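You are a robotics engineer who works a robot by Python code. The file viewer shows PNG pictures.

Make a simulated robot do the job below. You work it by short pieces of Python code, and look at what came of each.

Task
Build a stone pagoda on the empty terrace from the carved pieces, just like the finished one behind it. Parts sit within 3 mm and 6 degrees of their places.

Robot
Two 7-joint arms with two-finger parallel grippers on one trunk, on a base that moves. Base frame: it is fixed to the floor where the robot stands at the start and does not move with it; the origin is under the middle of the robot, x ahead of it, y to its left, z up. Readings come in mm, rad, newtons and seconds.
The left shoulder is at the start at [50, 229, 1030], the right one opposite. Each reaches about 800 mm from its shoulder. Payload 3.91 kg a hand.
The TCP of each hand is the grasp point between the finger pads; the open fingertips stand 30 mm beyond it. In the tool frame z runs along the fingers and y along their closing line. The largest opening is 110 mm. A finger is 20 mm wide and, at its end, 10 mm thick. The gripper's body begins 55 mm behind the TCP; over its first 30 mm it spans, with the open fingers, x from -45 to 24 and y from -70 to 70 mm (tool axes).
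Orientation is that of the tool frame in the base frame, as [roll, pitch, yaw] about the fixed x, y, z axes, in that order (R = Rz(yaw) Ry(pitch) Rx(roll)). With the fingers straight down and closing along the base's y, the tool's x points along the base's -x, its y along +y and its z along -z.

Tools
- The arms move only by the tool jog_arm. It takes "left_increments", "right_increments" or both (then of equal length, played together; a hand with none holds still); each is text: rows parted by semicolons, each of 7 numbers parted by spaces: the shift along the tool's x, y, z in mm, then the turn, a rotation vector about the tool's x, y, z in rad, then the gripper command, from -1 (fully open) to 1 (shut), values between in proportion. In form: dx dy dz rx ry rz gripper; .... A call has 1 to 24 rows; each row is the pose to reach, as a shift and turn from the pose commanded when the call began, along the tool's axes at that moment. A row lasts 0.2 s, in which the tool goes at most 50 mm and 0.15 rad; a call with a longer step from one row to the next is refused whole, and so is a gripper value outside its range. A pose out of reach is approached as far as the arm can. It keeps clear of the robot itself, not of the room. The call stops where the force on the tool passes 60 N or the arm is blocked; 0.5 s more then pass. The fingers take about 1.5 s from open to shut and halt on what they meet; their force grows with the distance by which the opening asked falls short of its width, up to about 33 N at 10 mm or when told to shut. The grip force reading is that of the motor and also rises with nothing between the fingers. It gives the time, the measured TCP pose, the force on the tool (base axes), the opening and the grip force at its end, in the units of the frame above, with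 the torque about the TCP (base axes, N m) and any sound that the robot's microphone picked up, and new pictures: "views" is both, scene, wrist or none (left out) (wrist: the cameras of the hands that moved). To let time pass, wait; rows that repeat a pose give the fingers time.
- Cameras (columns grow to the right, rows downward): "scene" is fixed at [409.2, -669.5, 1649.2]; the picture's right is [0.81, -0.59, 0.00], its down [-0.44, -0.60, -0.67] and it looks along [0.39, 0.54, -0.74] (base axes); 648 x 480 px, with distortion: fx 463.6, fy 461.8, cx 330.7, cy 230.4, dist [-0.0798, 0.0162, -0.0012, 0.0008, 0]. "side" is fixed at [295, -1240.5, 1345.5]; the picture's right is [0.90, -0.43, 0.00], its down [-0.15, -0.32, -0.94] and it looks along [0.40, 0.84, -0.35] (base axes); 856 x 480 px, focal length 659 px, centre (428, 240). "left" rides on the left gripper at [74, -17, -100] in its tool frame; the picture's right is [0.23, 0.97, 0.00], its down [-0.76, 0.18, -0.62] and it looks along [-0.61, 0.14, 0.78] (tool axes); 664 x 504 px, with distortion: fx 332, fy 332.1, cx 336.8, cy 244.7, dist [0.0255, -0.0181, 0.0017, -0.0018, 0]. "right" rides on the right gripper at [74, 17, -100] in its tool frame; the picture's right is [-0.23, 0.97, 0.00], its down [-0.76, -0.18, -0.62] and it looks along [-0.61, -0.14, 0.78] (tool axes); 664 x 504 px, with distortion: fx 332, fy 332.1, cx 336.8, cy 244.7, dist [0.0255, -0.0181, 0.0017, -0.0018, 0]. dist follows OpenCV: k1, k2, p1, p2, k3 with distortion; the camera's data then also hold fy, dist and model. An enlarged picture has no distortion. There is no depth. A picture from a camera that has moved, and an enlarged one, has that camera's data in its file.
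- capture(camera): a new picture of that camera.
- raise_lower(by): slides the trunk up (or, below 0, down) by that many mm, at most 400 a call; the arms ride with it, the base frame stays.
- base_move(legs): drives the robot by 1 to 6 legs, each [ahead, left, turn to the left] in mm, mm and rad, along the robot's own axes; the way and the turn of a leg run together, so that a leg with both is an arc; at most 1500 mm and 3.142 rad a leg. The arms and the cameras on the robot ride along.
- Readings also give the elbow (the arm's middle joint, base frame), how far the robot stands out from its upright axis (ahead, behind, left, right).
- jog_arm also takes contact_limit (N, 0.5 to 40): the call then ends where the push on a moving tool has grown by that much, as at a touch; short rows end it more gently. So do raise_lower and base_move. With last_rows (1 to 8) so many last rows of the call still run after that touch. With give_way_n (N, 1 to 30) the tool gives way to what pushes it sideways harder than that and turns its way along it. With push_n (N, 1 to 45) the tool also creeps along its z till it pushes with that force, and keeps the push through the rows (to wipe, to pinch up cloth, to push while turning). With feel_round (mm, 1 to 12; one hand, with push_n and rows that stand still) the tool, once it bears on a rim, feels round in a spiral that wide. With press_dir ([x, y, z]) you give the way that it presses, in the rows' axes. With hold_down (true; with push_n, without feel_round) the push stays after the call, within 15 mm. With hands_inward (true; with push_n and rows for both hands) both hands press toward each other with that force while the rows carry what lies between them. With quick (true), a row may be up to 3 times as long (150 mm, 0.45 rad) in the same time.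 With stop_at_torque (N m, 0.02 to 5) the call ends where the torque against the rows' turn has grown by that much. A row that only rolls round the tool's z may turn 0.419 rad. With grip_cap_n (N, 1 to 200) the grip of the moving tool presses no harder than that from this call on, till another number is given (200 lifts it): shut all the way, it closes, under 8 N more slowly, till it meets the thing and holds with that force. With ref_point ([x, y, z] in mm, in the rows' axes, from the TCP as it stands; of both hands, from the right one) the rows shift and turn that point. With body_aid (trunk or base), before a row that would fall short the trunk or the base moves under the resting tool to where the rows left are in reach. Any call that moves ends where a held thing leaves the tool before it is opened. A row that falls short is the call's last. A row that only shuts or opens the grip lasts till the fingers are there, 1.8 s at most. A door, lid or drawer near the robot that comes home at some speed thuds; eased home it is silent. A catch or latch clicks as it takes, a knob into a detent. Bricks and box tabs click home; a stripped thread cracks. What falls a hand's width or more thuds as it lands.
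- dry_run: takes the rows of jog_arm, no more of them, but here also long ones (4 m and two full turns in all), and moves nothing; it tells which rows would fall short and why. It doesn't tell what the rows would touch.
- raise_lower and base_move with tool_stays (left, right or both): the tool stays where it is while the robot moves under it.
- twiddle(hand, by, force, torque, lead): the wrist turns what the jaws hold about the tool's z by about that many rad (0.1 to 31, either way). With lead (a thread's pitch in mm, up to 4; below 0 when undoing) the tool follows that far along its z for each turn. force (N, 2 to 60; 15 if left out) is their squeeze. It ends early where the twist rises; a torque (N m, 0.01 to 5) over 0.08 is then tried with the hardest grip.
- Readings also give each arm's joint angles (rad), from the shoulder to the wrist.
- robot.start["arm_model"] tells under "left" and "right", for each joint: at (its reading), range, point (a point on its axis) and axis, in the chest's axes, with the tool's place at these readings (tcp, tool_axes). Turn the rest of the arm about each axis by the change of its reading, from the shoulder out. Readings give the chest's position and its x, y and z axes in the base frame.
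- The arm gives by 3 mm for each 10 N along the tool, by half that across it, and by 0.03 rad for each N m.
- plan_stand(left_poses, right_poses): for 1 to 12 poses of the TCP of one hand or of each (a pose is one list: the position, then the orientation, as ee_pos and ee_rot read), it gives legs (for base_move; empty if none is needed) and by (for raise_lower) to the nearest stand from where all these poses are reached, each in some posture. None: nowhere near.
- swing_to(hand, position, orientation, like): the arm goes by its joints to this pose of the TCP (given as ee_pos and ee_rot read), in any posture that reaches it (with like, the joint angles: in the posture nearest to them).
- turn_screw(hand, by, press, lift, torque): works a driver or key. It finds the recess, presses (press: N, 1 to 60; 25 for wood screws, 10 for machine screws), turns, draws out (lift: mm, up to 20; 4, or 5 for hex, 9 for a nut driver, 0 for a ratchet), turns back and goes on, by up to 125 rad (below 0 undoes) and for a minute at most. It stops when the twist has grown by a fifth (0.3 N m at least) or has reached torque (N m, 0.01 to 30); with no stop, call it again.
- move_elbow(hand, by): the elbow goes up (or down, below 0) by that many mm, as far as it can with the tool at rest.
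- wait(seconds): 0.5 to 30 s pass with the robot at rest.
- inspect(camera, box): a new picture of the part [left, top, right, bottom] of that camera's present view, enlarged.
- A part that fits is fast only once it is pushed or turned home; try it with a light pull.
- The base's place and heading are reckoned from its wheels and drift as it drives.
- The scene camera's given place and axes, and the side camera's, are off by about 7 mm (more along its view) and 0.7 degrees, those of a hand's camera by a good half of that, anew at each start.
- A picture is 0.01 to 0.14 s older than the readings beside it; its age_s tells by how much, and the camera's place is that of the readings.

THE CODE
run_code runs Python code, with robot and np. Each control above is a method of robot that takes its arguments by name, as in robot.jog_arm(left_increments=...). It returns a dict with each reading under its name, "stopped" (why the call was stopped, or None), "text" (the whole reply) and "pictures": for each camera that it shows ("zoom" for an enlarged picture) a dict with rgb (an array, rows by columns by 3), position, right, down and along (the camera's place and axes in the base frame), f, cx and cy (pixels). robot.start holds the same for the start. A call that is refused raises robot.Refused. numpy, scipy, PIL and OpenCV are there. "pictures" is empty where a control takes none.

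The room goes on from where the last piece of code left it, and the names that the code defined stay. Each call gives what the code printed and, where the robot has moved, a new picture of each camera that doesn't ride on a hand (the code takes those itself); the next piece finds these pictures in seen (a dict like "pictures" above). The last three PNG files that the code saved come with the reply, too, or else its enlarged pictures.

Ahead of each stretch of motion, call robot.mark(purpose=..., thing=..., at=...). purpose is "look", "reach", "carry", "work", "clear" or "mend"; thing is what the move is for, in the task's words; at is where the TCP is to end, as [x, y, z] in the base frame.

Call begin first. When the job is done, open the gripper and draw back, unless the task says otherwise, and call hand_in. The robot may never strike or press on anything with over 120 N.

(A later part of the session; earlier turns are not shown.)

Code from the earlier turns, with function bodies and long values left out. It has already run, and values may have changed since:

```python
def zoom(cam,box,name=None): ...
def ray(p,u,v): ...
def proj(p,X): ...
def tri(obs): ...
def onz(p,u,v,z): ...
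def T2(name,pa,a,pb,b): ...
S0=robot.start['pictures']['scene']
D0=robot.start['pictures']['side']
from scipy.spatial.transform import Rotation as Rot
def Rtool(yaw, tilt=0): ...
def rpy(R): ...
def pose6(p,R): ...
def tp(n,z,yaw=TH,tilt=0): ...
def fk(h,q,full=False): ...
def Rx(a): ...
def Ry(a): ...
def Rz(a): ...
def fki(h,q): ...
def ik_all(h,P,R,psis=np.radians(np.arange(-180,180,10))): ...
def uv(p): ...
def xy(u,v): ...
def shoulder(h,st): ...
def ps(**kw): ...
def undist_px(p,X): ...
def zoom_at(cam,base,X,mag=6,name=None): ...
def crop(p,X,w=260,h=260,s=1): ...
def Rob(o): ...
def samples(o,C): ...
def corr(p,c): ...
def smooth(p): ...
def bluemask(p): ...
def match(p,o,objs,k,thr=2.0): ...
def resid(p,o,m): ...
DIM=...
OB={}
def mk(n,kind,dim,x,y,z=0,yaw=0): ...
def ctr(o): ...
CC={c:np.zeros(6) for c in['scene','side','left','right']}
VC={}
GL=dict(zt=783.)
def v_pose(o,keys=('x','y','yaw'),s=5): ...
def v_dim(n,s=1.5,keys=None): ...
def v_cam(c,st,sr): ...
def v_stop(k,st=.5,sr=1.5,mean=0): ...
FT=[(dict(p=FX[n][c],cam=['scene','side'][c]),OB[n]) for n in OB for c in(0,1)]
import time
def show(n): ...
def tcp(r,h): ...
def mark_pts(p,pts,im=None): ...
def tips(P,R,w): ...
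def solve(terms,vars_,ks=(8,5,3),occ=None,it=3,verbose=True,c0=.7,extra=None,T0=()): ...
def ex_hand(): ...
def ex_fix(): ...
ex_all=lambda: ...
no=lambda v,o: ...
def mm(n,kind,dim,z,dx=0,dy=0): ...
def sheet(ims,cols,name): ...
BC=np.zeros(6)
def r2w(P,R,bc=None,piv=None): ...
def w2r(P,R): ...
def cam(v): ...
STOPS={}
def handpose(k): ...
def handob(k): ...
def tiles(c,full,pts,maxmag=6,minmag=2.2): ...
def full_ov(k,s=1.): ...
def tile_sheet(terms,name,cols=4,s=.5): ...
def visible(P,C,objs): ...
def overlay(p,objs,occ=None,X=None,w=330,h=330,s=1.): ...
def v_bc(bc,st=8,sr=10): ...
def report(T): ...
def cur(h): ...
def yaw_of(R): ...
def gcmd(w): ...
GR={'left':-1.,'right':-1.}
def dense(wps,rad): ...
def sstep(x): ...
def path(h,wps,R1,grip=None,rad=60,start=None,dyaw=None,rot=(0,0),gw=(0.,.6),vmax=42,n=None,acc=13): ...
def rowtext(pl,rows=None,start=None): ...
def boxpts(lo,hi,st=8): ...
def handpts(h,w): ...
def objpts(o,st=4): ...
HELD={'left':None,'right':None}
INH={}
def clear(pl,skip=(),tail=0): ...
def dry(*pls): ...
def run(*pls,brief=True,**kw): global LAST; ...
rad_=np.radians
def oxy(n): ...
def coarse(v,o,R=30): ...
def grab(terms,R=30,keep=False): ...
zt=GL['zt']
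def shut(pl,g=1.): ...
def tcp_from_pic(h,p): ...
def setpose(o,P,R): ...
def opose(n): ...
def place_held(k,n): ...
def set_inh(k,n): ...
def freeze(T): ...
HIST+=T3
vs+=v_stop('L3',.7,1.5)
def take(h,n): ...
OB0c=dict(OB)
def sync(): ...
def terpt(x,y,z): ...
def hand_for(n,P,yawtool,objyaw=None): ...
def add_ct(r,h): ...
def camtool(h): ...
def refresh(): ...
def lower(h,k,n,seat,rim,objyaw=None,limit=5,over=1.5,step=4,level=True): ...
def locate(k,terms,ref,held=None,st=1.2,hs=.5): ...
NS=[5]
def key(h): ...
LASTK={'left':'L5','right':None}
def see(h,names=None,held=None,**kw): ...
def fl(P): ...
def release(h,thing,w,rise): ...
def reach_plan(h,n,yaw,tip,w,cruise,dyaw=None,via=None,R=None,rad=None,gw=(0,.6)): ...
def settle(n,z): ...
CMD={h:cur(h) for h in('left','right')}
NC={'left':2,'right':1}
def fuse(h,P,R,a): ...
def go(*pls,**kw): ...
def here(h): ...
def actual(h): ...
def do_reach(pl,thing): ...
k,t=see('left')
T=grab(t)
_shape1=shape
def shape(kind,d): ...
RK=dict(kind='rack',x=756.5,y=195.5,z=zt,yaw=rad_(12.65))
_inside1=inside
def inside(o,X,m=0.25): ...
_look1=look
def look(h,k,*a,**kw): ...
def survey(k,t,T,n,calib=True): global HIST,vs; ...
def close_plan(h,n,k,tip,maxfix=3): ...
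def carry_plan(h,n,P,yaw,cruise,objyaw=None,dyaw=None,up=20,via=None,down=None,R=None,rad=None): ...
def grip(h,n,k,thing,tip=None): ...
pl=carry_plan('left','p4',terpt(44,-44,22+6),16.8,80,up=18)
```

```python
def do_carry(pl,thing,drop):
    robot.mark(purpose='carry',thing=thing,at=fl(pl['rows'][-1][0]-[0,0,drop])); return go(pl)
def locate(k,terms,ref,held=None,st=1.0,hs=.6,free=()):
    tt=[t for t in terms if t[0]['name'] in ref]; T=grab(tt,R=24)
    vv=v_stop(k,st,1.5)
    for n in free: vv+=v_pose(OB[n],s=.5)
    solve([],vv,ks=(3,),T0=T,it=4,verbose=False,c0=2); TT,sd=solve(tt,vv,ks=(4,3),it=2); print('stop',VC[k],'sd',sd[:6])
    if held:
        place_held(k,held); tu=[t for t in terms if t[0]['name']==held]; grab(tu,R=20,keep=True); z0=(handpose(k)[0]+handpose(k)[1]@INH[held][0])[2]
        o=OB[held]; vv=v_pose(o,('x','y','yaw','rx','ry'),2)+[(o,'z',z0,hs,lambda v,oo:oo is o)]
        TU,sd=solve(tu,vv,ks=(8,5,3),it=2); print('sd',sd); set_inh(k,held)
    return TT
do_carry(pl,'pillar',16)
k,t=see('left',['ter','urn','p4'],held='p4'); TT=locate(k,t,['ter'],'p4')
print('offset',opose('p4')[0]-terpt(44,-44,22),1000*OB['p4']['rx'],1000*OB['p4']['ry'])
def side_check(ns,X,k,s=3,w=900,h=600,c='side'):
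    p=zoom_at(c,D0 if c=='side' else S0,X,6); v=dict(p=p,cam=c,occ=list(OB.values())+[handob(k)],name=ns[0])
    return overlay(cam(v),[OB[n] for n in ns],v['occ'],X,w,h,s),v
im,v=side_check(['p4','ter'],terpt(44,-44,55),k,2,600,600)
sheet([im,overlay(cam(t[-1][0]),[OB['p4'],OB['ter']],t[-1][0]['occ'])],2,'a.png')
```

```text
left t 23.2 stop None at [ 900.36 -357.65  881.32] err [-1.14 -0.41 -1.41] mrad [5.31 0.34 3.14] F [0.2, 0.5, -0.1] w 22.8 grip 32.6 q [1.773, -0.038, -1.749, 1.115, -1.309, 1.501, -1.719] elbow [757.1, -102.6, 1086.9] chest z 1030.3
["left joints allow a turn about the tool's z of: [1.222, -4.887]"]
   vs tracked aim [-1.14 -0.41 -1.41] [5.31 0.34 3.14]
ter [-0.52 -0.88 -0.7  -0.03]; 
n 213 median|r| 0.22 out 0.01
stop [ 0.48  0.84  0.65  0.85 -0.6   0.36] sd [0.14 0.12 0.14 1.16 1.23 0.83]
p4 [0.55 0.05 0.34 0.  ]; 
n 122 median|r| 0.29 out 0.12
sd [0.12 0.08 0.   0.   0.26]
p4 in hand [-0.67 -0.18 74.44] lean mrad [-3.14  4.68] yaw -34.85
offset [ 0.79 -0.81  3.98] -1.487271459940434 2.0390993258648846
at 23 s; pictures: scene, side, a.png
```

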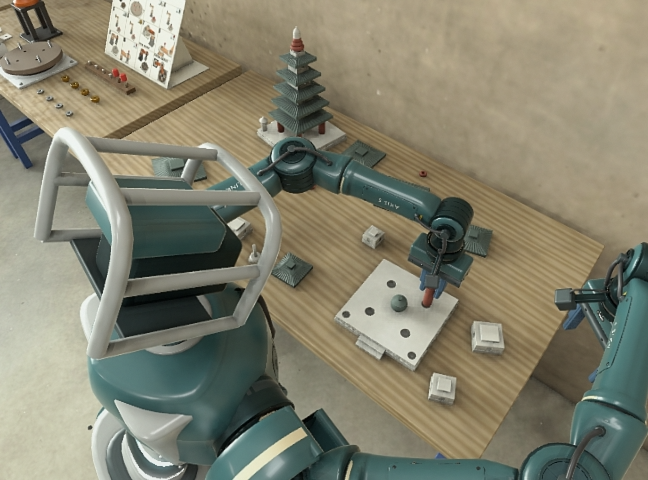

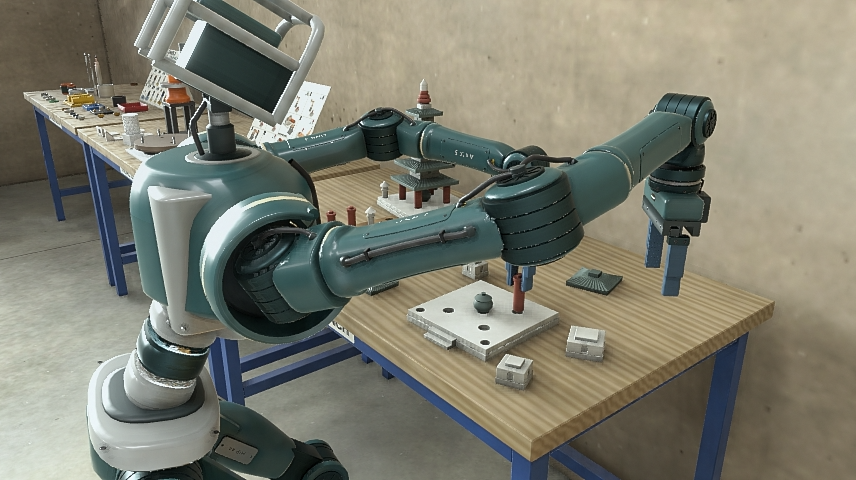

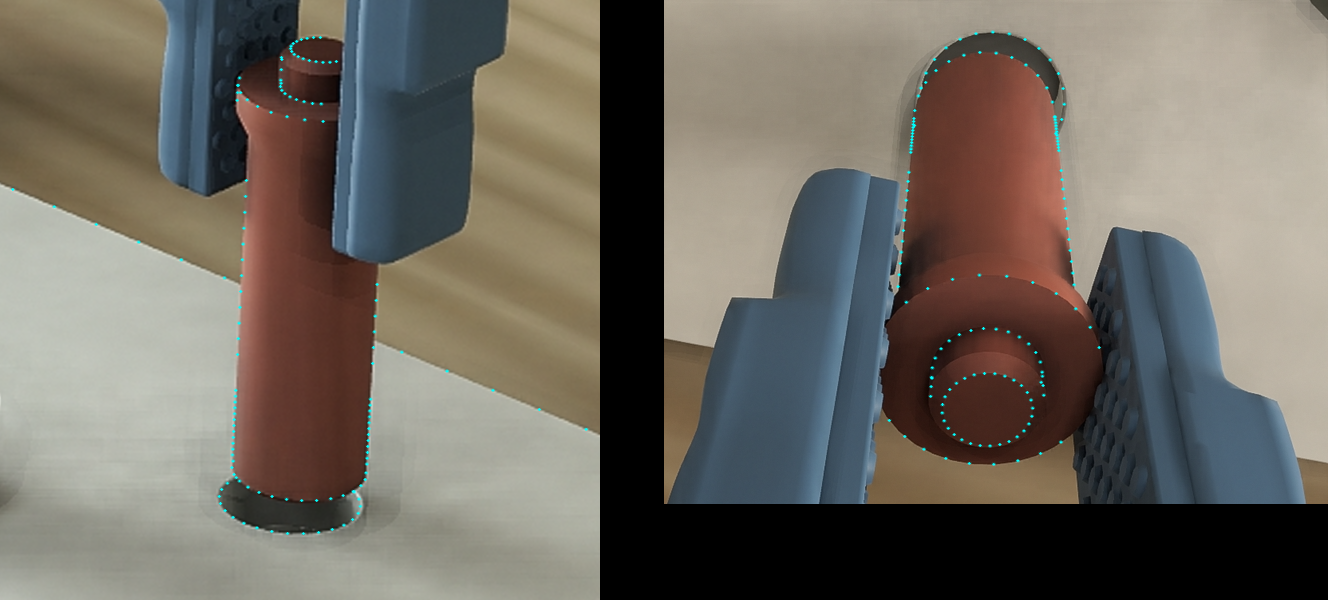

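```python
def lower(h,k,n,seat,rim,objyaw=None,limit=5,over=1.2,step=4,level=None,bias=(0,0)):
    """from the hover: line up above the rim, then go straight down to the seat"""
    S=handpose(k); o=OB[n]; tilt=np.hypot(o.get('rx',0),o.get('ry',0))
    if level is None: level=tilt>.012
    Rt=S[1]
    if level: Rt=hand_for(n,seat,yaw_of(S[1]),objyaw)[1]
    elif objyaw is not None:
        d=(objyaw-o['yaw']+np.pi/4)%(np.pi/2)-np.pi/4
        if abs(d)>.003: Rt=Rz(d)@S[1]
    Pt=seat-Rt@INH[n][0]+[*bias,0]
    now=o['z']-seat[2]; z1=max(now-2,min(now,rim+2)); rows=[(Pt+[0,0,z1],Rt,GR[h])]
    N=int(np.ceil((z1+over)/step)); rows+=[(Pt+[0,0,z1-(z1+over)*(i+1)/N],Rt,GR[h]) for i in range(N)]
    pl=dict(h=h,start=S,rows=rows); print('shift',Pt-S[0],'turn mrad',1000*Rot.from_matrix(Rt@S[1].T).as_rotvec())
    return go(pl,contact_limit=limit)
lower('left',k,'p4',terpt(44,-44,12),10)
k,t=see('left',['ter','p4'],held='p4'); TT=locate(k,t,['ter'],'p4',hs=.3)
print('offset',opose('p4')[0]-terpt(44,-44,12),1000*OB['p4']['rx'],1000*OB['p4']['ry'])
im,v=side_check(['p4','ter'],terpt(44,-44,50),k,2,600,600)
sheet([im,overlay(cam(t[-1][0]),[OB['p4'],OB['ter']],t[-1][0]['occ'])],2,'a.png')
```

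```text
shift [ -0.79   0.81 -13.98] turn mrad [0. 0. 0.]
left t 24.6 stop None at [ 901.06 -356.85  867.72] err [0.22 0.75 1.99] mrad [-0.48 -2.58 -2.01] F [1.1, -1.2, 1.8] w 22.5 grip 32.7 q [1.751, -0.028, -1.761, 1.136, -1.326, 1.475, -1.709] elbow [762.8, -98.6, 1081.7] chest z 1030.3
["left joints allow a turn about the tool's z of: [1.222, -4.887]"]
   vs tracked aim [ 0.68 -0.25  0.6 ] [ 2.39 -2.26  2.2 ]
ter [-0.64  0.11  0.92 -0.07]; 
n 206 median|r| 0.22 out 0.02
stop [ 0.63 -0.04 -0.96  0.2  -0.19  0.67] sd [0.13 0.1  0.13 1.1  1.2  0.84]
p4 [-0.23 -0.09  0.14  0.  ]; 
n 91 median|r| 0.27 out 0.19
sd [0.26 0.18 0.   0.   0.21]
p4 in hand [-0.59 -0.17 74.44] lean mrad [-1.78  5.12] yaw -34.85
offset [-0.17  0.44  0.07] -4.056256174066792 -2.247614472490318
at 25 s; pictures: scene, side, a.png
```

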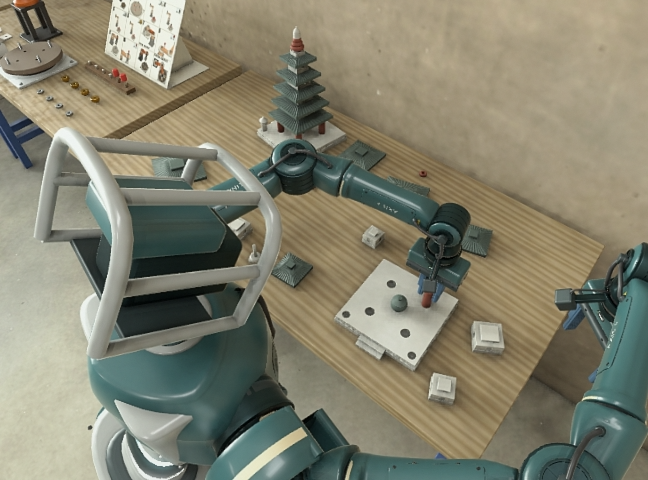

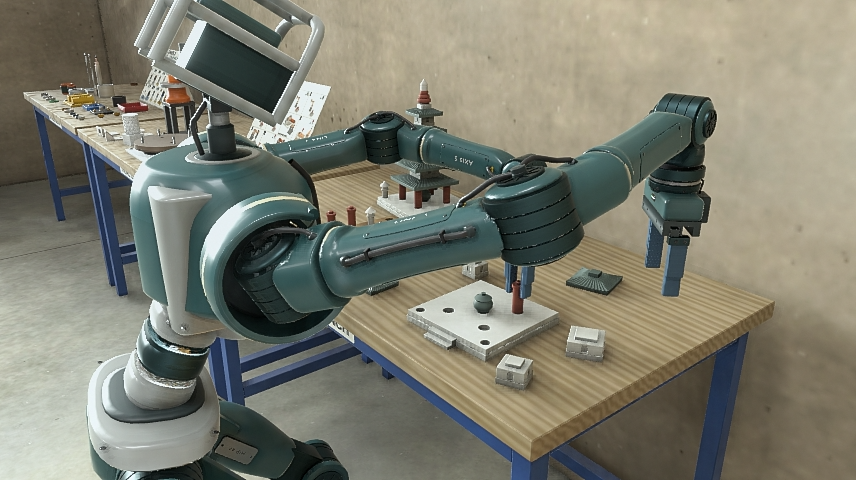

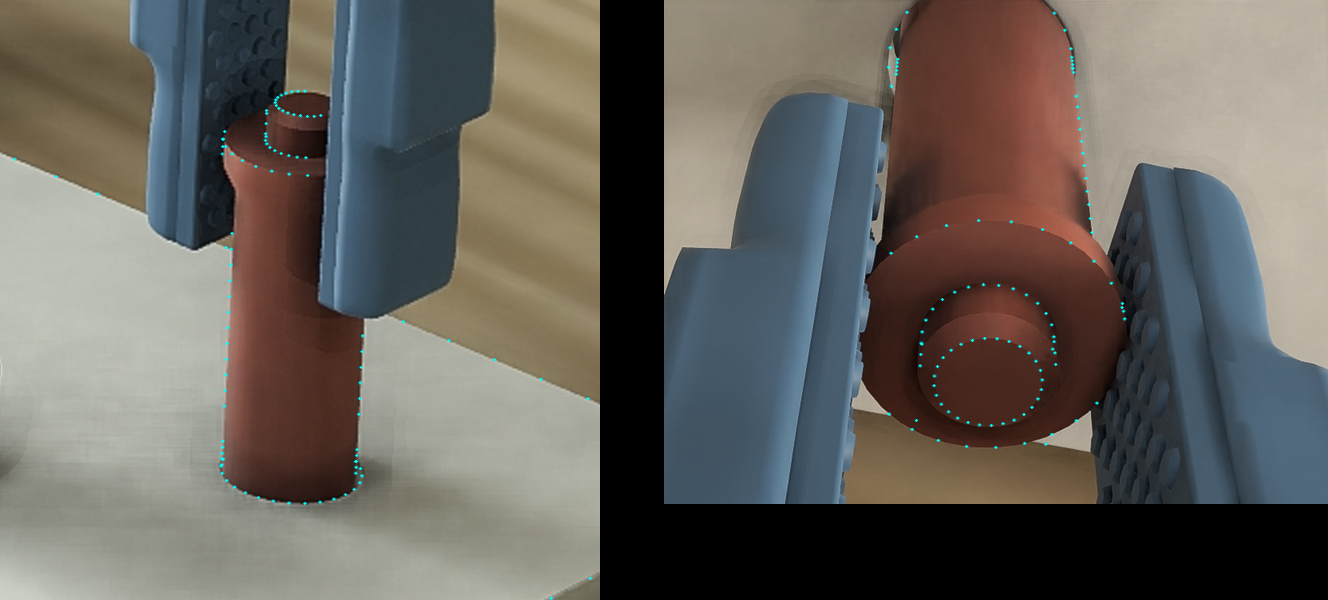

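```python
def checked(pl):
    r=robot.dry_run(**{pl['h']+'_increments':rowtext(pl,pl['rows'][-24:])}); assert r['text'].startswith('every row is in reach'),r['text']; return pl
def pick(h,n,thing,yaw,tip,w,cruise,**kw):
    pl=checked(reach_plan(h,n,yaw,tip,w,cruise,**kw)); r=do_reach(pl,thing); assert not r['stopped']
    k,t=see(h); T=grab(t); survey(k,t,T,n); p=INH[n][0]; assert abs(p[0])<4 and abs(p[1])<4,p
    return k,t
def hover_ter(n,thing,sock,yaw,cruise,**kw):
    pl=checked(carry_plan('left',n,terpt(*sock,22+6),yaw,cruise,**kw)); r=do_carry(pl,thing,16); assert not r['stopped']
    k,t=see('left',['ter',n],held=n); locate(k,t,['ter'],n)
    print('offset',opose(n)[0]-terpt(*sock,22),1000*OB[n]['rx'],1000*OB[n]['ry'])
    im,v=side_check([n,'ter'],terpt(*sock,55),k,2,600,600)
    sheet([im,overlay(cam(t[-1][0]),[OB[n],OB['ter']],t[-1][0]['occ'])],2,'a.png'); return k
def seat_ter(n,k,sock,**kw):
    lower('left',k,n,terpt(*sock,12),10,**kw); k,t=see('left',['ter',n],held=n); locate(k,t,['ter'],n,hs=.3)
    d=opose(n)[0]-terpt(*sock,12); print('seated offset',d,1000*OB[n]['rx'],1000*OB[n]['ry']); assert abs(d[2])<1.,'not seated'
release('left','pillar',42,36); settle('p4',zt+12)
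k,t=pick('left','p3','pillar',55,42,46,110); grip('left','p3',k,'pillar')
k=hover_ter('p3','pillar',(44,44),16.8,70,up=18)
```

```text
left t 26.1 stop None at [ 900.45 -358.05  902.72] err [ 0.08 -1.46 -0.4 ] mrad [-0.66 -3.18  0.19] F [0.1, 0.1, -0.1] w 41.6 grip 0.1 q [1.803, -0.033, -1.721, 1.112, -1.295, 1.534, -1.728] elbow [757.9, -101.3, 1097.7] chest z 1030.3
["left joints allow a turn about the tool's z of: [1.222, -5.061]"]
   vs tracked aim [ 0.08 -1.46 -0.4 ] [-0.66 -3.18  0.19]
left 19 rows; near: {'fing-p3': (11.1, 17.5), 'fing-p2': (17.0, 18), 'fing-L2': (18.7, 17.5), 'fing-p4': (22.0, 0.5), 'fing-rack': (31.3, 18), 'fing-fin': (43.1, 18)}
left t 30.4 stop None at [786.19 203.68 858.45] err [1.92 2.51 1.96] mrad [ 4.02  0.33 -1.58] F [-0.4, -0.2, -0.1] w 45.5 grip 0.1 q [1.834, 1.513, -1.792, 1.721, -1.555, 1.611, -1.976] elbow [489.5, 238.5, 1038.0] chest z 1031.9
["left joints allow a turn about the tool's z of: [0.873, -4.887]"]
   vs tracked aim [1.92 2.51 1.96] [ 4.02  0.33 -1.58]
p2 [1.06 1.79 0.43 0.  ]; p3 [1.06 1.81 0.16 0.  ]; L1 [-0.87  2.45 -0.2   0.  ]; fin [-0.36  1.42  0.02  0.  ]; ring1 [ 0.61  2.33 -0.02  0.  ]; roofA [ 1.11  2.13 -0.05 -0.14]; 
n 380 median|r| 0.39 out 0.07
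stop [-0.53 -1.89 -0.18  1.29 -1.47  1.05]
p3 in hand [ 1.14 -0.13 74.34] lean mrad [-5.64  2.99] yaw 34.92
line-up [1.14 0.   0.  ] 0
left t 31.3 stop None at [785.59 202.28 857.75] err [1.4  1.29 0.67] mrad [ 3.63 -0.34  1.9 ] F [-0.4, 0.8, 0.8] w 22.4 grip 33.4 q [1.831, 1.515, -1.792, 1.726, -1.557, 1.607, -1.972] elbow [488.9, 239.3, 1035.0] chest z 1031.9
["left joints allow a turn about the tool's z of: [0.873, -4.887]"]
   vs tracked aim [1.4  1.29 0.67] [ 3.63 -0.34  1.9 ]
left 17 rows; near: {'held-rack': (1.4, 0), 'held-ter': (6.5, 16), 'held-table': (9.5, 0), 'fing-p2': (19.3, 0), 'fing-L2': (22.8, 0), 'held-p2': (32.3, 0), 'held-L2': (32.6, 1), 'fing-urn': (34.4, 16), 'held-urn': (35.0, 15.5), 'held-fin': (38.5, 3), 'fing-rack': (39.1, 0)}
left t 35.2 stop None at [ 875.58 -273.14  882.92] err [-0.09  0.25  0.09] mrad [ 5.16 -1.    0.17] F [0.4, -0.4, -1.1] w 22.5 grip 32.9 q [1.745, 0.271, -1.674, 1.494, -1.405, 1.538, -1.639] elbow [753.0, -4.8, 1084.8] chest z 1031.5
["left joints allow a turn about the tool's z of: [1.222, -5.061]"]
   vs tracked aim [-0.09  0.25  0.09] [ 5.16 -1.    0.17]
ter [-0.26 -0.88 -0.14 -0.13]; 
n 69 median|r| 0.31 out 0.0
stop [ 0.19  0.86  0.18  0.59 -0.24  0.9 ] sd [0.17 0.16 0.17 1.34 1.36 1.11]
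p3 [-0.45 -0.16  1.13  0.  ]; 
n 121 median|r| 0.21 out 0.14
sd [0.11 0.08 0.   0.   0.26]
p3 in hand [ 0.34 -0.04 73.64] lean mrad [-8.34  6.33] yaw 34.92
offset [ 0.26 -0.42  6.65] 0.9563505760744574 2.3961116991180633
at 35 s; pictures: scene, side, a.png
```

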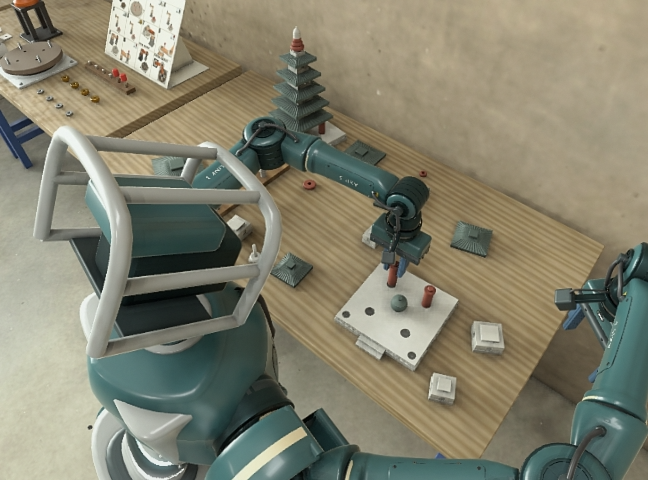

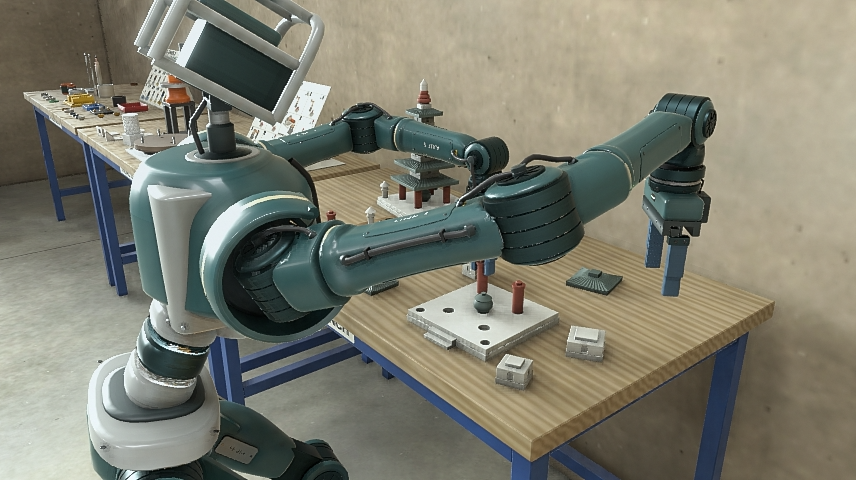

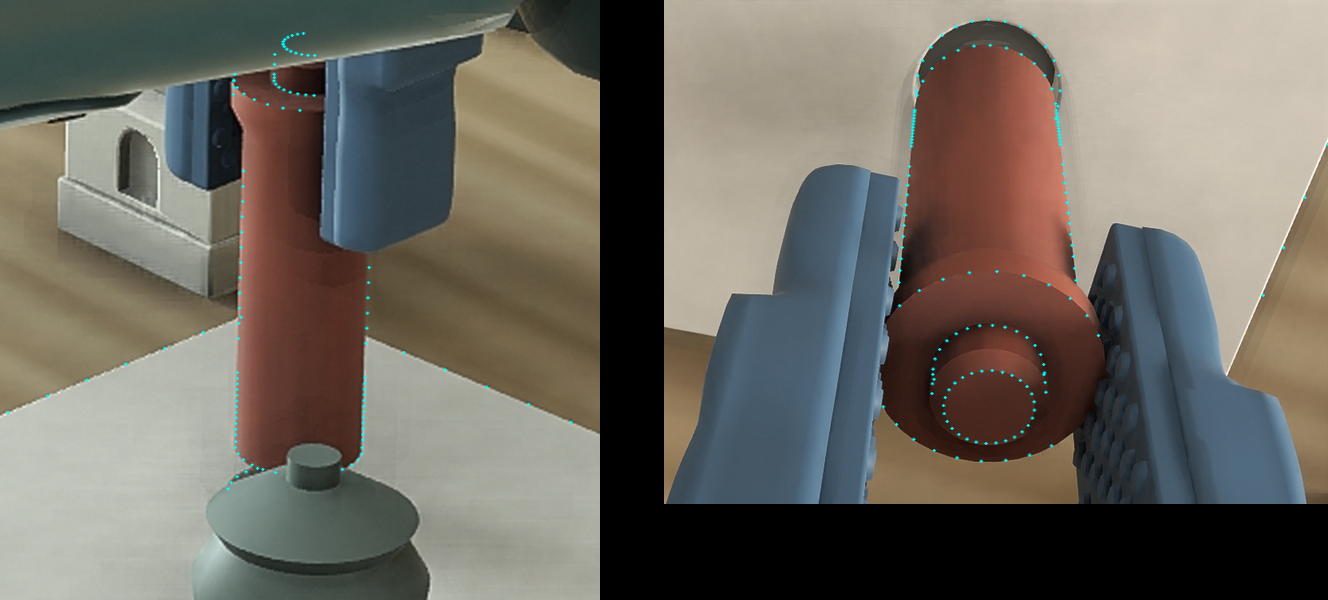

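```python
seat_ter('p3',k,(44,44),bias=(0,-.3))
release('left','pillar',42,36); settle('p3',zt+12)
k,t=pick('left','p2','pillar',55,42,46,110); grip('left','p2',k,'pillar')
k=hover_ter('p2','pillar',(-44,-44),16.8,80,up=18)
```

```text
shift [ -0.26   0.12 -16.65] turn mrad [0. 0. 0.]
left t 36.6 stop None at [ 875.78 -273.44  864.52] err [-0.26  0.47 -0.41] mrad [ 5.59 -2.24  0.78] F [-0.4, 1.1, -0.6] w 22.5 grip 33.4 q [1.719, 0.269, -1.691, 1.501, -1.431, 1.513, -1.63] elbow [758.7, -5.3, 1077.8] chest z 1031.5
["left joints allow a turn about the tool's z of: [1.222, -4.712]"]
   vs tracked aim [ 0.37 -0.18 -0.48] [ 8.98 -1.17  0.17]
ter [-0.8   1.19 -0.59 -0.06]; 
n 118 median|r| 0.2 out 0.04
stop [ 0.71 -1.16  0.6   0.29 -0.27  1.01] sd [0.13 0.13 0.12 1.2  1.25 1.  ]
p3 [-0.26 -0.13  0.44  0.  ]; 
n 91 median|r| 0.2 out 0.14
sd [0.27 0.17 0.   0.   0.2 ]
p3 in hand [ 0.    0.03 73.48] lean mrad [-1.6   5.93] yaw 34.93
seated offset [ 0.22 -0.3   0.09] 8.452418150127937 -5.8000096830973025
left t 38.4 stop None at [ 874.37 -275.24  900.32] err [-1.03 -1.99 -0.68] mrad [-0.8   0.06 -0.91] F [0.3, 0.8, -0.4] w 41.4 grip 0.1 q [1.777, 0.271, -1.662, 1.491, -1.377, 1.555, -1.641] elbow [752.4, -6.4, 1093.8] chest z 1032.7
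["left joints allow a turn about the tool's z of: [1.222, -5.061]"]
   vs tracked aim [-1.03 -1.99 -0.68] [-0.8   0.06 -0.91]
left 17 rows; near: {'fing-p2': (11.1, 15.5), 'fing-L1': (20.0, 15.5), 'fing-p3': (21.0, 0.5), 'fing-rack': (31.3, 16)}
left t 42.2 stop None at [728.79 189.39 856.24] err [-1.5   0.58 -0.24] mrad [-3.54  1.75 -3.58] F [-0.7, 0.8, -0.1] w 45.6 grip 0.0 q [1.799, 1.689, -1.719, 1.939, -1.564, 1.656, -1.932] elbow [437.0, 240.2, 1020.6] chest z 1028.1
["left joints allow a turn about the tool's z of: [1.047, -4.887]"]
   vs tracked aim [-1.5   0.58 -0.24] [-3.54  1.75 -3.58]
p1 [-1.    0.44 -0.28  0.  ]; p2 [-1.38  0.05  0.03  0.  ]; L1 [ 0.38  0.28 -0.62  0.  ]; fin [-0.15  0.26  0.59  0.  ]; roofA [-0.42 -0.19 -0.01 -0.27]; 
n 277 median|r| 0.41 out 0.14
stop [ 0.3  -0.17 -0.    1.54 -1.44 -0.68]
p2 in hand [-1.16 -0.6  72.42] lean mrad [ 2.57 -1.21] yaw 35.23
line-up [-1.16 -0.6   0.  ] 0
left t 43.1 stop None at [731.09 190.19 857.74] err [0.1  0.6  1.33] mrad [-2.48  1.22 -2.51] F [0.7, -0.6, 0.3] w 22.4 grip 33.0 q [1.798, 1.684, -1.717, 1.932, -1.562, 1.655, -1.934] elbow [440.4, 235.8, 1023.0] chest z 1028.1
["left joints allow a turn about the tool's z of: [1.047, -4.887]"]
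   vs tracked aim [0.1  0.6  1.33] [-2.48  1.22 -2.51]
left 20 rows; near: {'held-rack': (1.0, 0), 'held-ter': (6.5, 19), 'held-table': (10.8, 0), 'fing-L1': (25.1, 0), 'held-urn': (27.9, 15.5), 'fing-urn': (33.9, 19), 'held-L1': (34.8, 1.5), 'fing-rack': (38.5, 0)}
left t 47.6 stop None at [ 816.25 -383.83  879.91] err [-1.17 -1.19 -0.99] mrad [ 0.83 -0.43  2.13] F [0.4, 0.3, 0.0] w 22.8 grip 33.1 q [1.758, -0.012, -1.667, 1.436, -1.372, 1.501, -1.417] elbow [756.4, -94.5, 1086.6] chest z 1032.1
["left joints allow a turn about the tool's z of: [1.571, -4.887]"]
   vs tracked aim [-1.17 -1.19 -0.99] [ 0.83 -0.43  2.13]
ter [-0.91  0.96  0.56 -0.08]; 
n 353 median|r| 0.26 out 0.02
stop [ 0.85 -0.97 -0.56  0.11 -1.57  1.1 ] sd [0.11 0.1  0.13 1.1  1.15 0.49]
p2 [-0.67  0.08  0.44  0.  ]; 
n 124 median|r| 0.3 out 0.11
sd [0.11 0.08 0.   0.   0.27]
p2 in hand [ 0.46  0.19 72.31] lean mrad [2.16 3.32] yaw 35.23
offset [-0.46 -1.26  5.47] -3.0707532470139167 -3.028455596059918
at 48 s; pictures: scene, side, a.png
```

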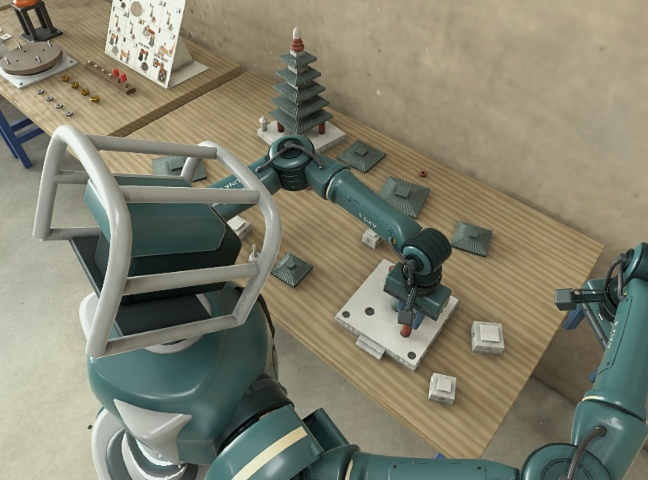

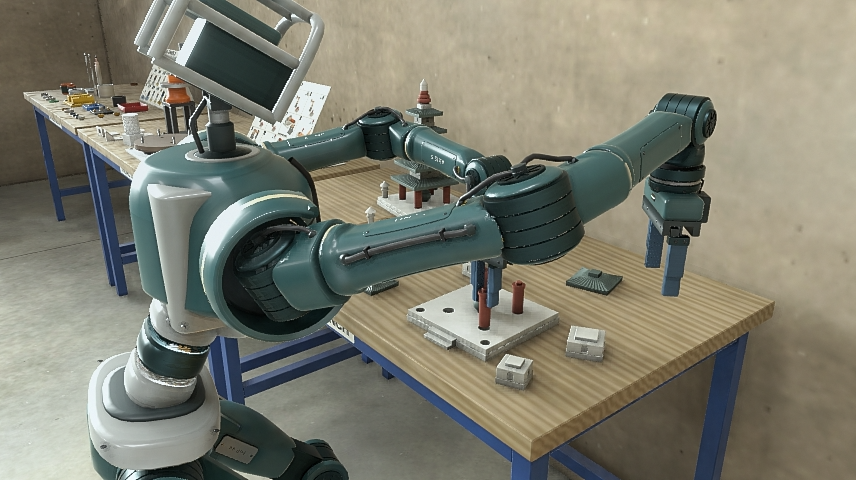

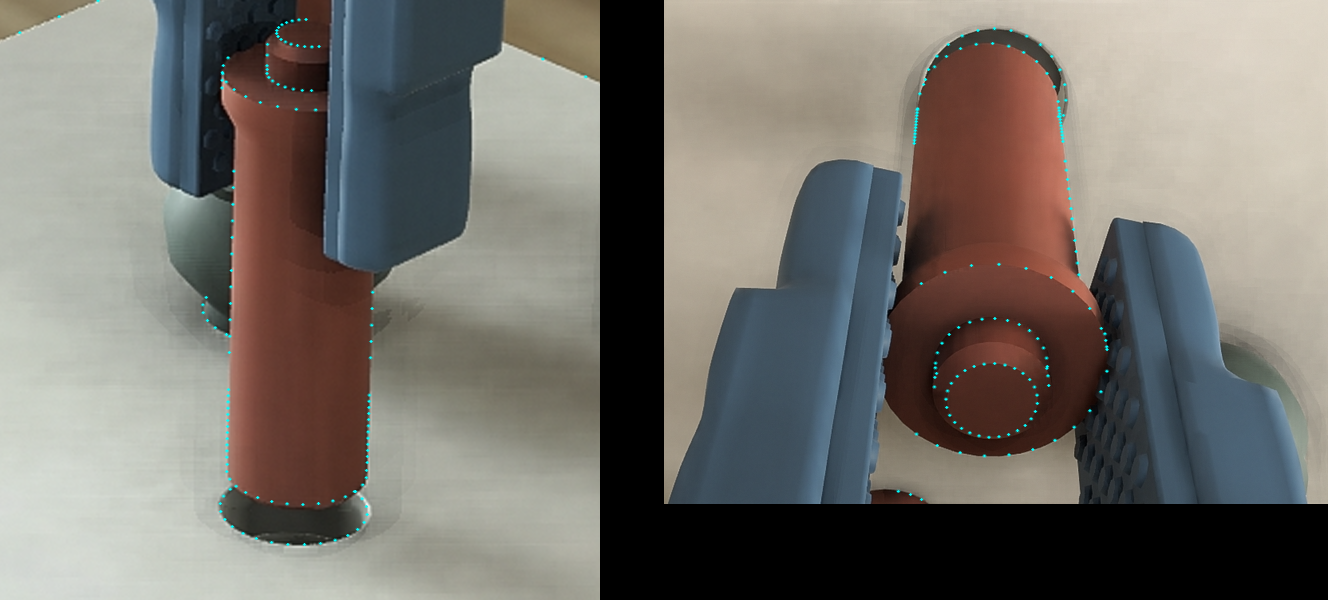

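```python
seat_ter('p2',k,(-44,-44),bias=(0,-.15))
release('left','pillar',42,36); settle('p2',zt+12)
k,t=pick('left','p1','pillar',60,42,46,110); grip('left','p1',k,'pillar')
k=hover_ter('p1','pillar',(-44,44),16.8,85,up=18)
```

```text
shift [  0.46   1.11 -15.47] turn mrad [0. 0. 0.]
left t 48.9 stop None at [ 818.35 -382.23  864.91] err [0.59 0.71 1.31] mrad [2.2  3.55 0.  ] F [-2.0, 1.0, 4.0] w 22.8 grip 32.9 q [1.731, -0.016, -1.688, 1.431, -1.389, 1.48, -1.421] elbow [758.2, -94.5, 1078.5] chest z 1032.2
["left joints allow a turn about the tool's z of: [1.571, -4.887]"]
   vs tracked aim [ 0.85 -0.33  0.97] [3.34 1.58 0.49]
ter [-1.2   0.59 -0.23 -0.09]; 
n 333 median|r| 0.31 out 0.02
stop [ 1.21 -0.64  0.22  0.28 -1.05  1.36] sd [0.09 0.09 0.12 1.1  1.14 0.48]
p2 [-0.05 -0.01  0.01  0.  ]; 
n 94 median|r| 0.28 out 0.17
sd [0.29 0.21 0.   0.   0.21]
p2 in hand [ 0.35  0.24 72.35] lean mrad [3.91 2.93] yaw 35.23
seated offset [ 0.76 -0.26  0.06] -0.09834397265595453 -2.135597956170566
left t 50.9 stop None at [ 817.85 -381.73  898.71] err [ 0.35  0.17 -1.23] mrad [3.34 1.58 0.49] F [0.3, -0.7, 0.5] w 41.5 grip 0.1 q [1.782, -0.012, -1.639, 1.419, -1.347, 1.536, -1.429] elbow [759.5, -94.4, 1098.1] chest z 1032.1
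["left joints allow a turn about the tool's z of: [1.571, -4.887]"]
   vs tracked aim [ 0.35  0.17 -1.23] [3.34 1.58 0.49]
left 19 rows; near: {'fing-p1': (11.2, 16), 'fing-L1': (16.2, 17.5), 'fing-p2': (19.9, 0), 'fing-rack': (31.3, 18), 'fing-st2': (43.8, 18)}
left t 55.1 stop None at [619.98 164.82 856.43] err [-0.07  0.46 -0.05] mrad [ 2.1  -0.56 -1.85] F [-0.9, -0.2, 0.2] w 45.8 grip 0.0 q [1.717, 2.056, -1.609, 2.3, -1.56, 1.684, -1.85] elbow [326.7, 211.0, 1014.0] chest z 1032.1
["left joints allow a turn about the tool's z of: [1.047, -4.712]"]
   vs tracked aim [-0.07  0.46 -0.05] [ 2.1  -0.56 -1.85]
p1 [1.78 2.02 0.02 0.  ]; fin [ 1.73  2.17 -0.33  0.  ]; st2 [ 1.71  1.39 -0.02 -0.04]; 
n 301 median|r| 0.29 out 0.05
stop [-1.59 -1.64 -0.11 -0.1  -1.24 -0.83]
p1 in hand [-0.97 -0.78 72.41] lean mrad [-0.57 -0.89] yaw 30.19
line-up [ 0.   -0.78  0.  ] 0
left t 56.1 stop None at [621.18 163.82 856.83] err [ 0.48 -0.29  0.36] mrad [ 0.38 -2.28 -1.3 ] F [-0.7, -0.7, 0.5] w 22.4 grip 33.0 q [1.717, 2.051, -1.609, 2.297, -1.56, 1.682, -1.848] elbow [328.9, 212.0, 1012.4] chest z 1032.1
["left joints allow a turn about the tool's z of: [1.047, -4.712]"]
   vs tracked aim [ 0.48 -0.29  0.36] [ 0.38 -2.28 -1.3 ]
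left 18 rows; near: {'held-rack': (1.0, 0), 'held-ter': (6.4, 17), 'held-table': (10.6, 0), 'fing-L1': (21.4, 0), 'held-mast': (29.3, 6.5), 'held-L1': (31.0, 1.5), 'fing-urn': (34.4, 17), 'held-urn': (35.4, 16), 'fing-rack': (38.3, 0)}
left t 60.1 stop None at [ 791.77 -299.42  879.91] err [ 0.98 -0.64 -0.98] mrad [-2.77 -3.47  0.13] F [0.0, -0.6, -0.4] w 22.4 grip 32.5 q [1.621, 0.272, -1.506, 1.787, -1.511, 1.634, -1.332] elbow [757.1, -7.0, 1049.3] chest z 1033.6
["left joints allow a turn about the tool's z of: [1.571, -4.363]"]
   vs tracked aim [ 0.98 -0.64 -0.98] [-2.77 -3.47  0.13]
ter [-1.02  0.94  0.02 -0.08]; 
n 303 median|r| 0.19 out 0.05
stop [ 0.9  -1.07 -0.02  0.79 -1.15  1.38] sd [0.09 0.11 0.1  1.07 1.01 0.51]
p1 [-0.55  0.45 -0.11  0.  ]; 
n 119 median|r| 0.3 out 0.12
sd [0.12 0.08 0.   0.   0.28]
p1 in hand [-0.44  0.72 72.49] lean mrad [-2.58 -5.04] yaw 30.19
offset [ 0.78 -1.22  5.36] 2.190778911410491 -2.7917555435927808
at 60 s; pictures: scene, side, a.png
```

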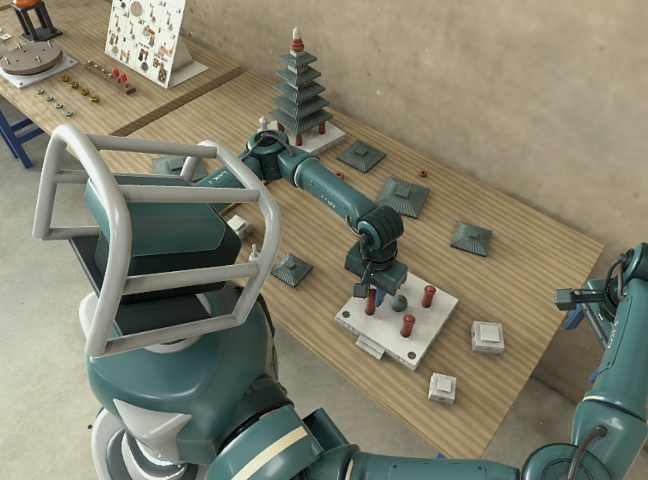

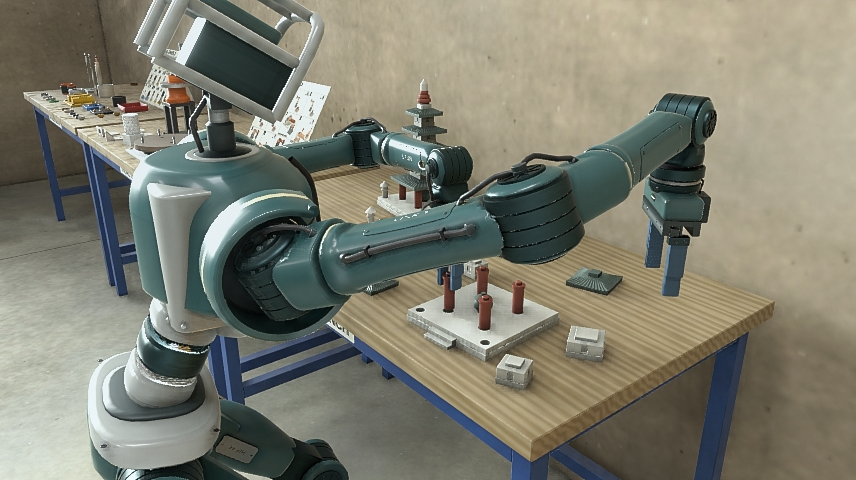

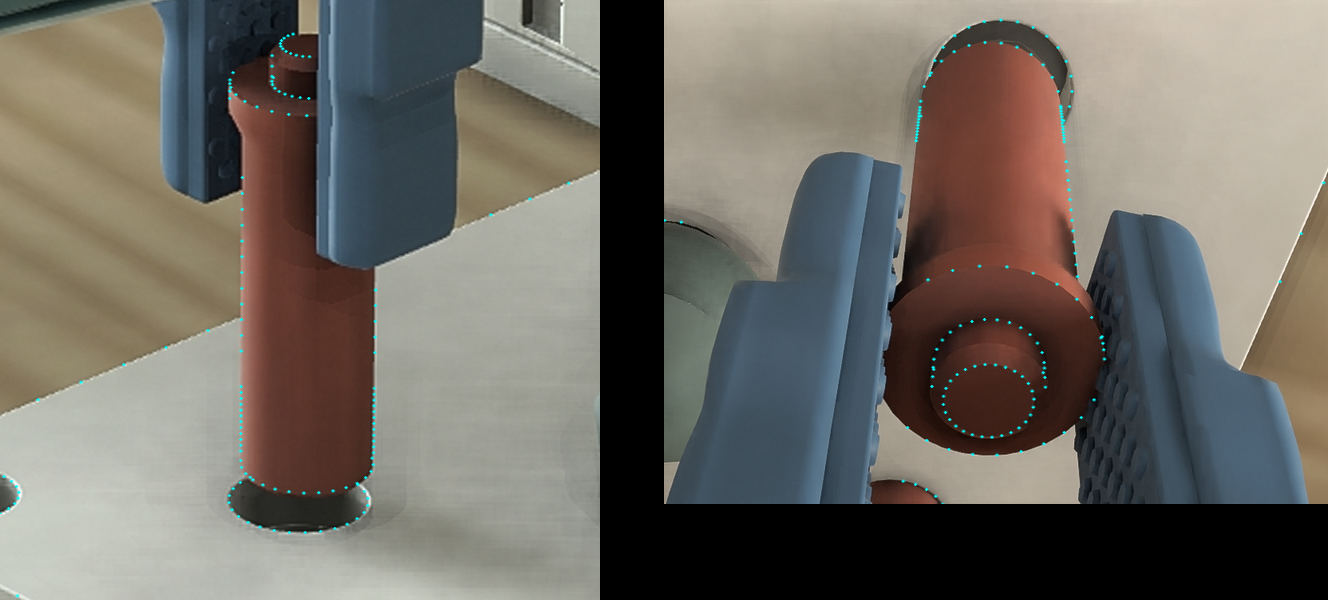

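```python
seat_ter('p1',k,(-44,44),bias=(-.2,-.15))
release('left','pillar',42,36); settle('p1',zt+12)
refresh()
have={t[0].get('stop') for t in HIST}
for kk,s in STOPS.items():
    if kk in have or kk=='R2': continue
    for v,o in s['terms']:
        if v['name']=='ter':
            m=match(cam(v),o,[handob(kk),o],3)
            if m is not None:
                rr=np.abs(resid(cam(v),o,m)/m['w'])<1.2; HIST.append((v,o,{a:b[rr] for a,b in m.items()}))
    vs+=v_stop(kk,.7,1.2)
FT0=[(v,o,match(cam(v),o,list(OB0c.values())+[RK],3)) for v,o in FT]
def recal():
    global zt
    t0=time.time(); solve([],vs,ks=(3,),it=2,extra=ex_all,T0=HIST+FT0); zt=GL['zt']
    print(round(time.time()-t0),CC,GL,'BC',BC); print('stop rms',np.sqrt(np.mean([VC[k]**2 for k in STOPS],0)))
old={n:(o['x'],o['y']) for n,o in OB0c.items()}; recal()
print({n:np.array([o['x']-old[n][0],o['y']-old[n][1]]) for n,o in OB0c.items()})
```

```text
shift [ -0.98   1.07 -15.36] turn mrad [0. 0. 0.]
left t 61.4 stop None at [ 790.47 -295.92  865.21] err [-0.41  3.46  1.44] mrad [-1.57  2.46  0.64] F [-0.1, -0.5, 1.2] w 22.4 grip 32.9 q [1.595, 0.281, -1.527, 1.798, -1.539, 1.611, -1.33] elbow [757.6, -5.5, 1044.3] chest z 1033.6
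["left joints allow a turn about the tool's z of: [1.571, -4.363]"]
   vs tracked aim [0.44 1.97 1.16] [-1.94 -2.43  2.09]
ter [ 0.41  1.25 -0.77 -0.14]; 
n 247 median|r| 0.27 out 0.05
stop [-0.54 -1.34  0.71 -0.05 -1.23  2.03] sd [0.08 0.11 0.1  1.11 1.06 0.53]
p1 [-0.43 -0.46  0.81  0.  ]; 
n 90 median|r| 0.37 out 0.17
sd [0.33 0.25 0.   0.   0.24]
p1 in hand [-0.21  0.49 72.36] lean mrad [-4.98 -3.33] yaw 30.19
seated offset [-0.05  0.34  0.37] -0.5495627318818467 0.414529063041219
left t 63.2 stop None at [ 790.37 -297.32  899.31] err [ 0.34  0.57 -0.74] mrad [-2.89 -2.72  2.09] F [-0.2, -0.3, 0.4] w 42.6 grip 0.1 q [1.649, 0.276, -1.477, 1.784, -1.475, 1.665, -1.332] elbow [756.3, -5.7, 1059.4] chest z 1033.6
["left joints allow a turn about the tool's z of: [1.571, -4.363]"]
   vs tracked aim [ 0.34  0.57 -0.74] [-2.89 -2.72  2.09]
n 12876 median|r| 0.27 out 0.06
8 {'scene': array([-1.51, -3.84,  0.24, -5.84,  9.1 ,  4.22]), 'side': array([ 4.01, -0.9 , -4.55, -3.6 ,  0.98,  1.82]), 'left': array([ 0.06, -0.69,  3.28, -7.52, -3.27,  4.15]), 'right': array([ 0.21,  3.37, -0.07,  2.52,  0.44, -3.36])} {'zt': np.float64(780.8394789629099), 'rec': np.float64(0.9490093610042607), 'fx': np.float64(9.685221974886565), 'fz': np.float64(29.58973660924102)} BC [-2.27  4.11 -0.13  0.26 -0.32  1.33]
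stop rms [0.55 0.66 0.54 0.58 0.7  0.65]
{'ter': array([-0.32, -0.29]), 'p1': array([ 0.11, -0.5 ]), 'p2': array([ 0.31, -0.13]), 'p3': array([-0.37, -0.26]), 'p4': array([-0.09, -0.23]), 'L1': array([ 0.24, -0.24]), 'L2': array([-0.14, -0.23]), 'urn': array([-0.14, -0.36]), 'mast': array([-0.11, -0.25]), 'fin': array([ 0.18, -0.38]), 'ring1': array([-0.19, -0.91]), 'ring2': array([ 0.14, -0.38]), 'ring3': array([ 0.04, -0.41]), 'st1': array([-0.53, -0.26]), 'st2': array([-0.05, -0.18]), 'st3': array([-0.46, -0.19]), 'st4': array([-0.21, -0.29]), 'roofA': array([-0.03, -0.03]), 'roof2': array([-0.11, -0.37]), 'roof3': array([ 0.23, -0.24]), 'roof4': array([-0.35, -0.37]), 'roof5': array([-0.15, -0.31])}
at 63 s; pictures: scene, side, 302_zoom.png, 303_zoom.png, 304_zoom.png
```

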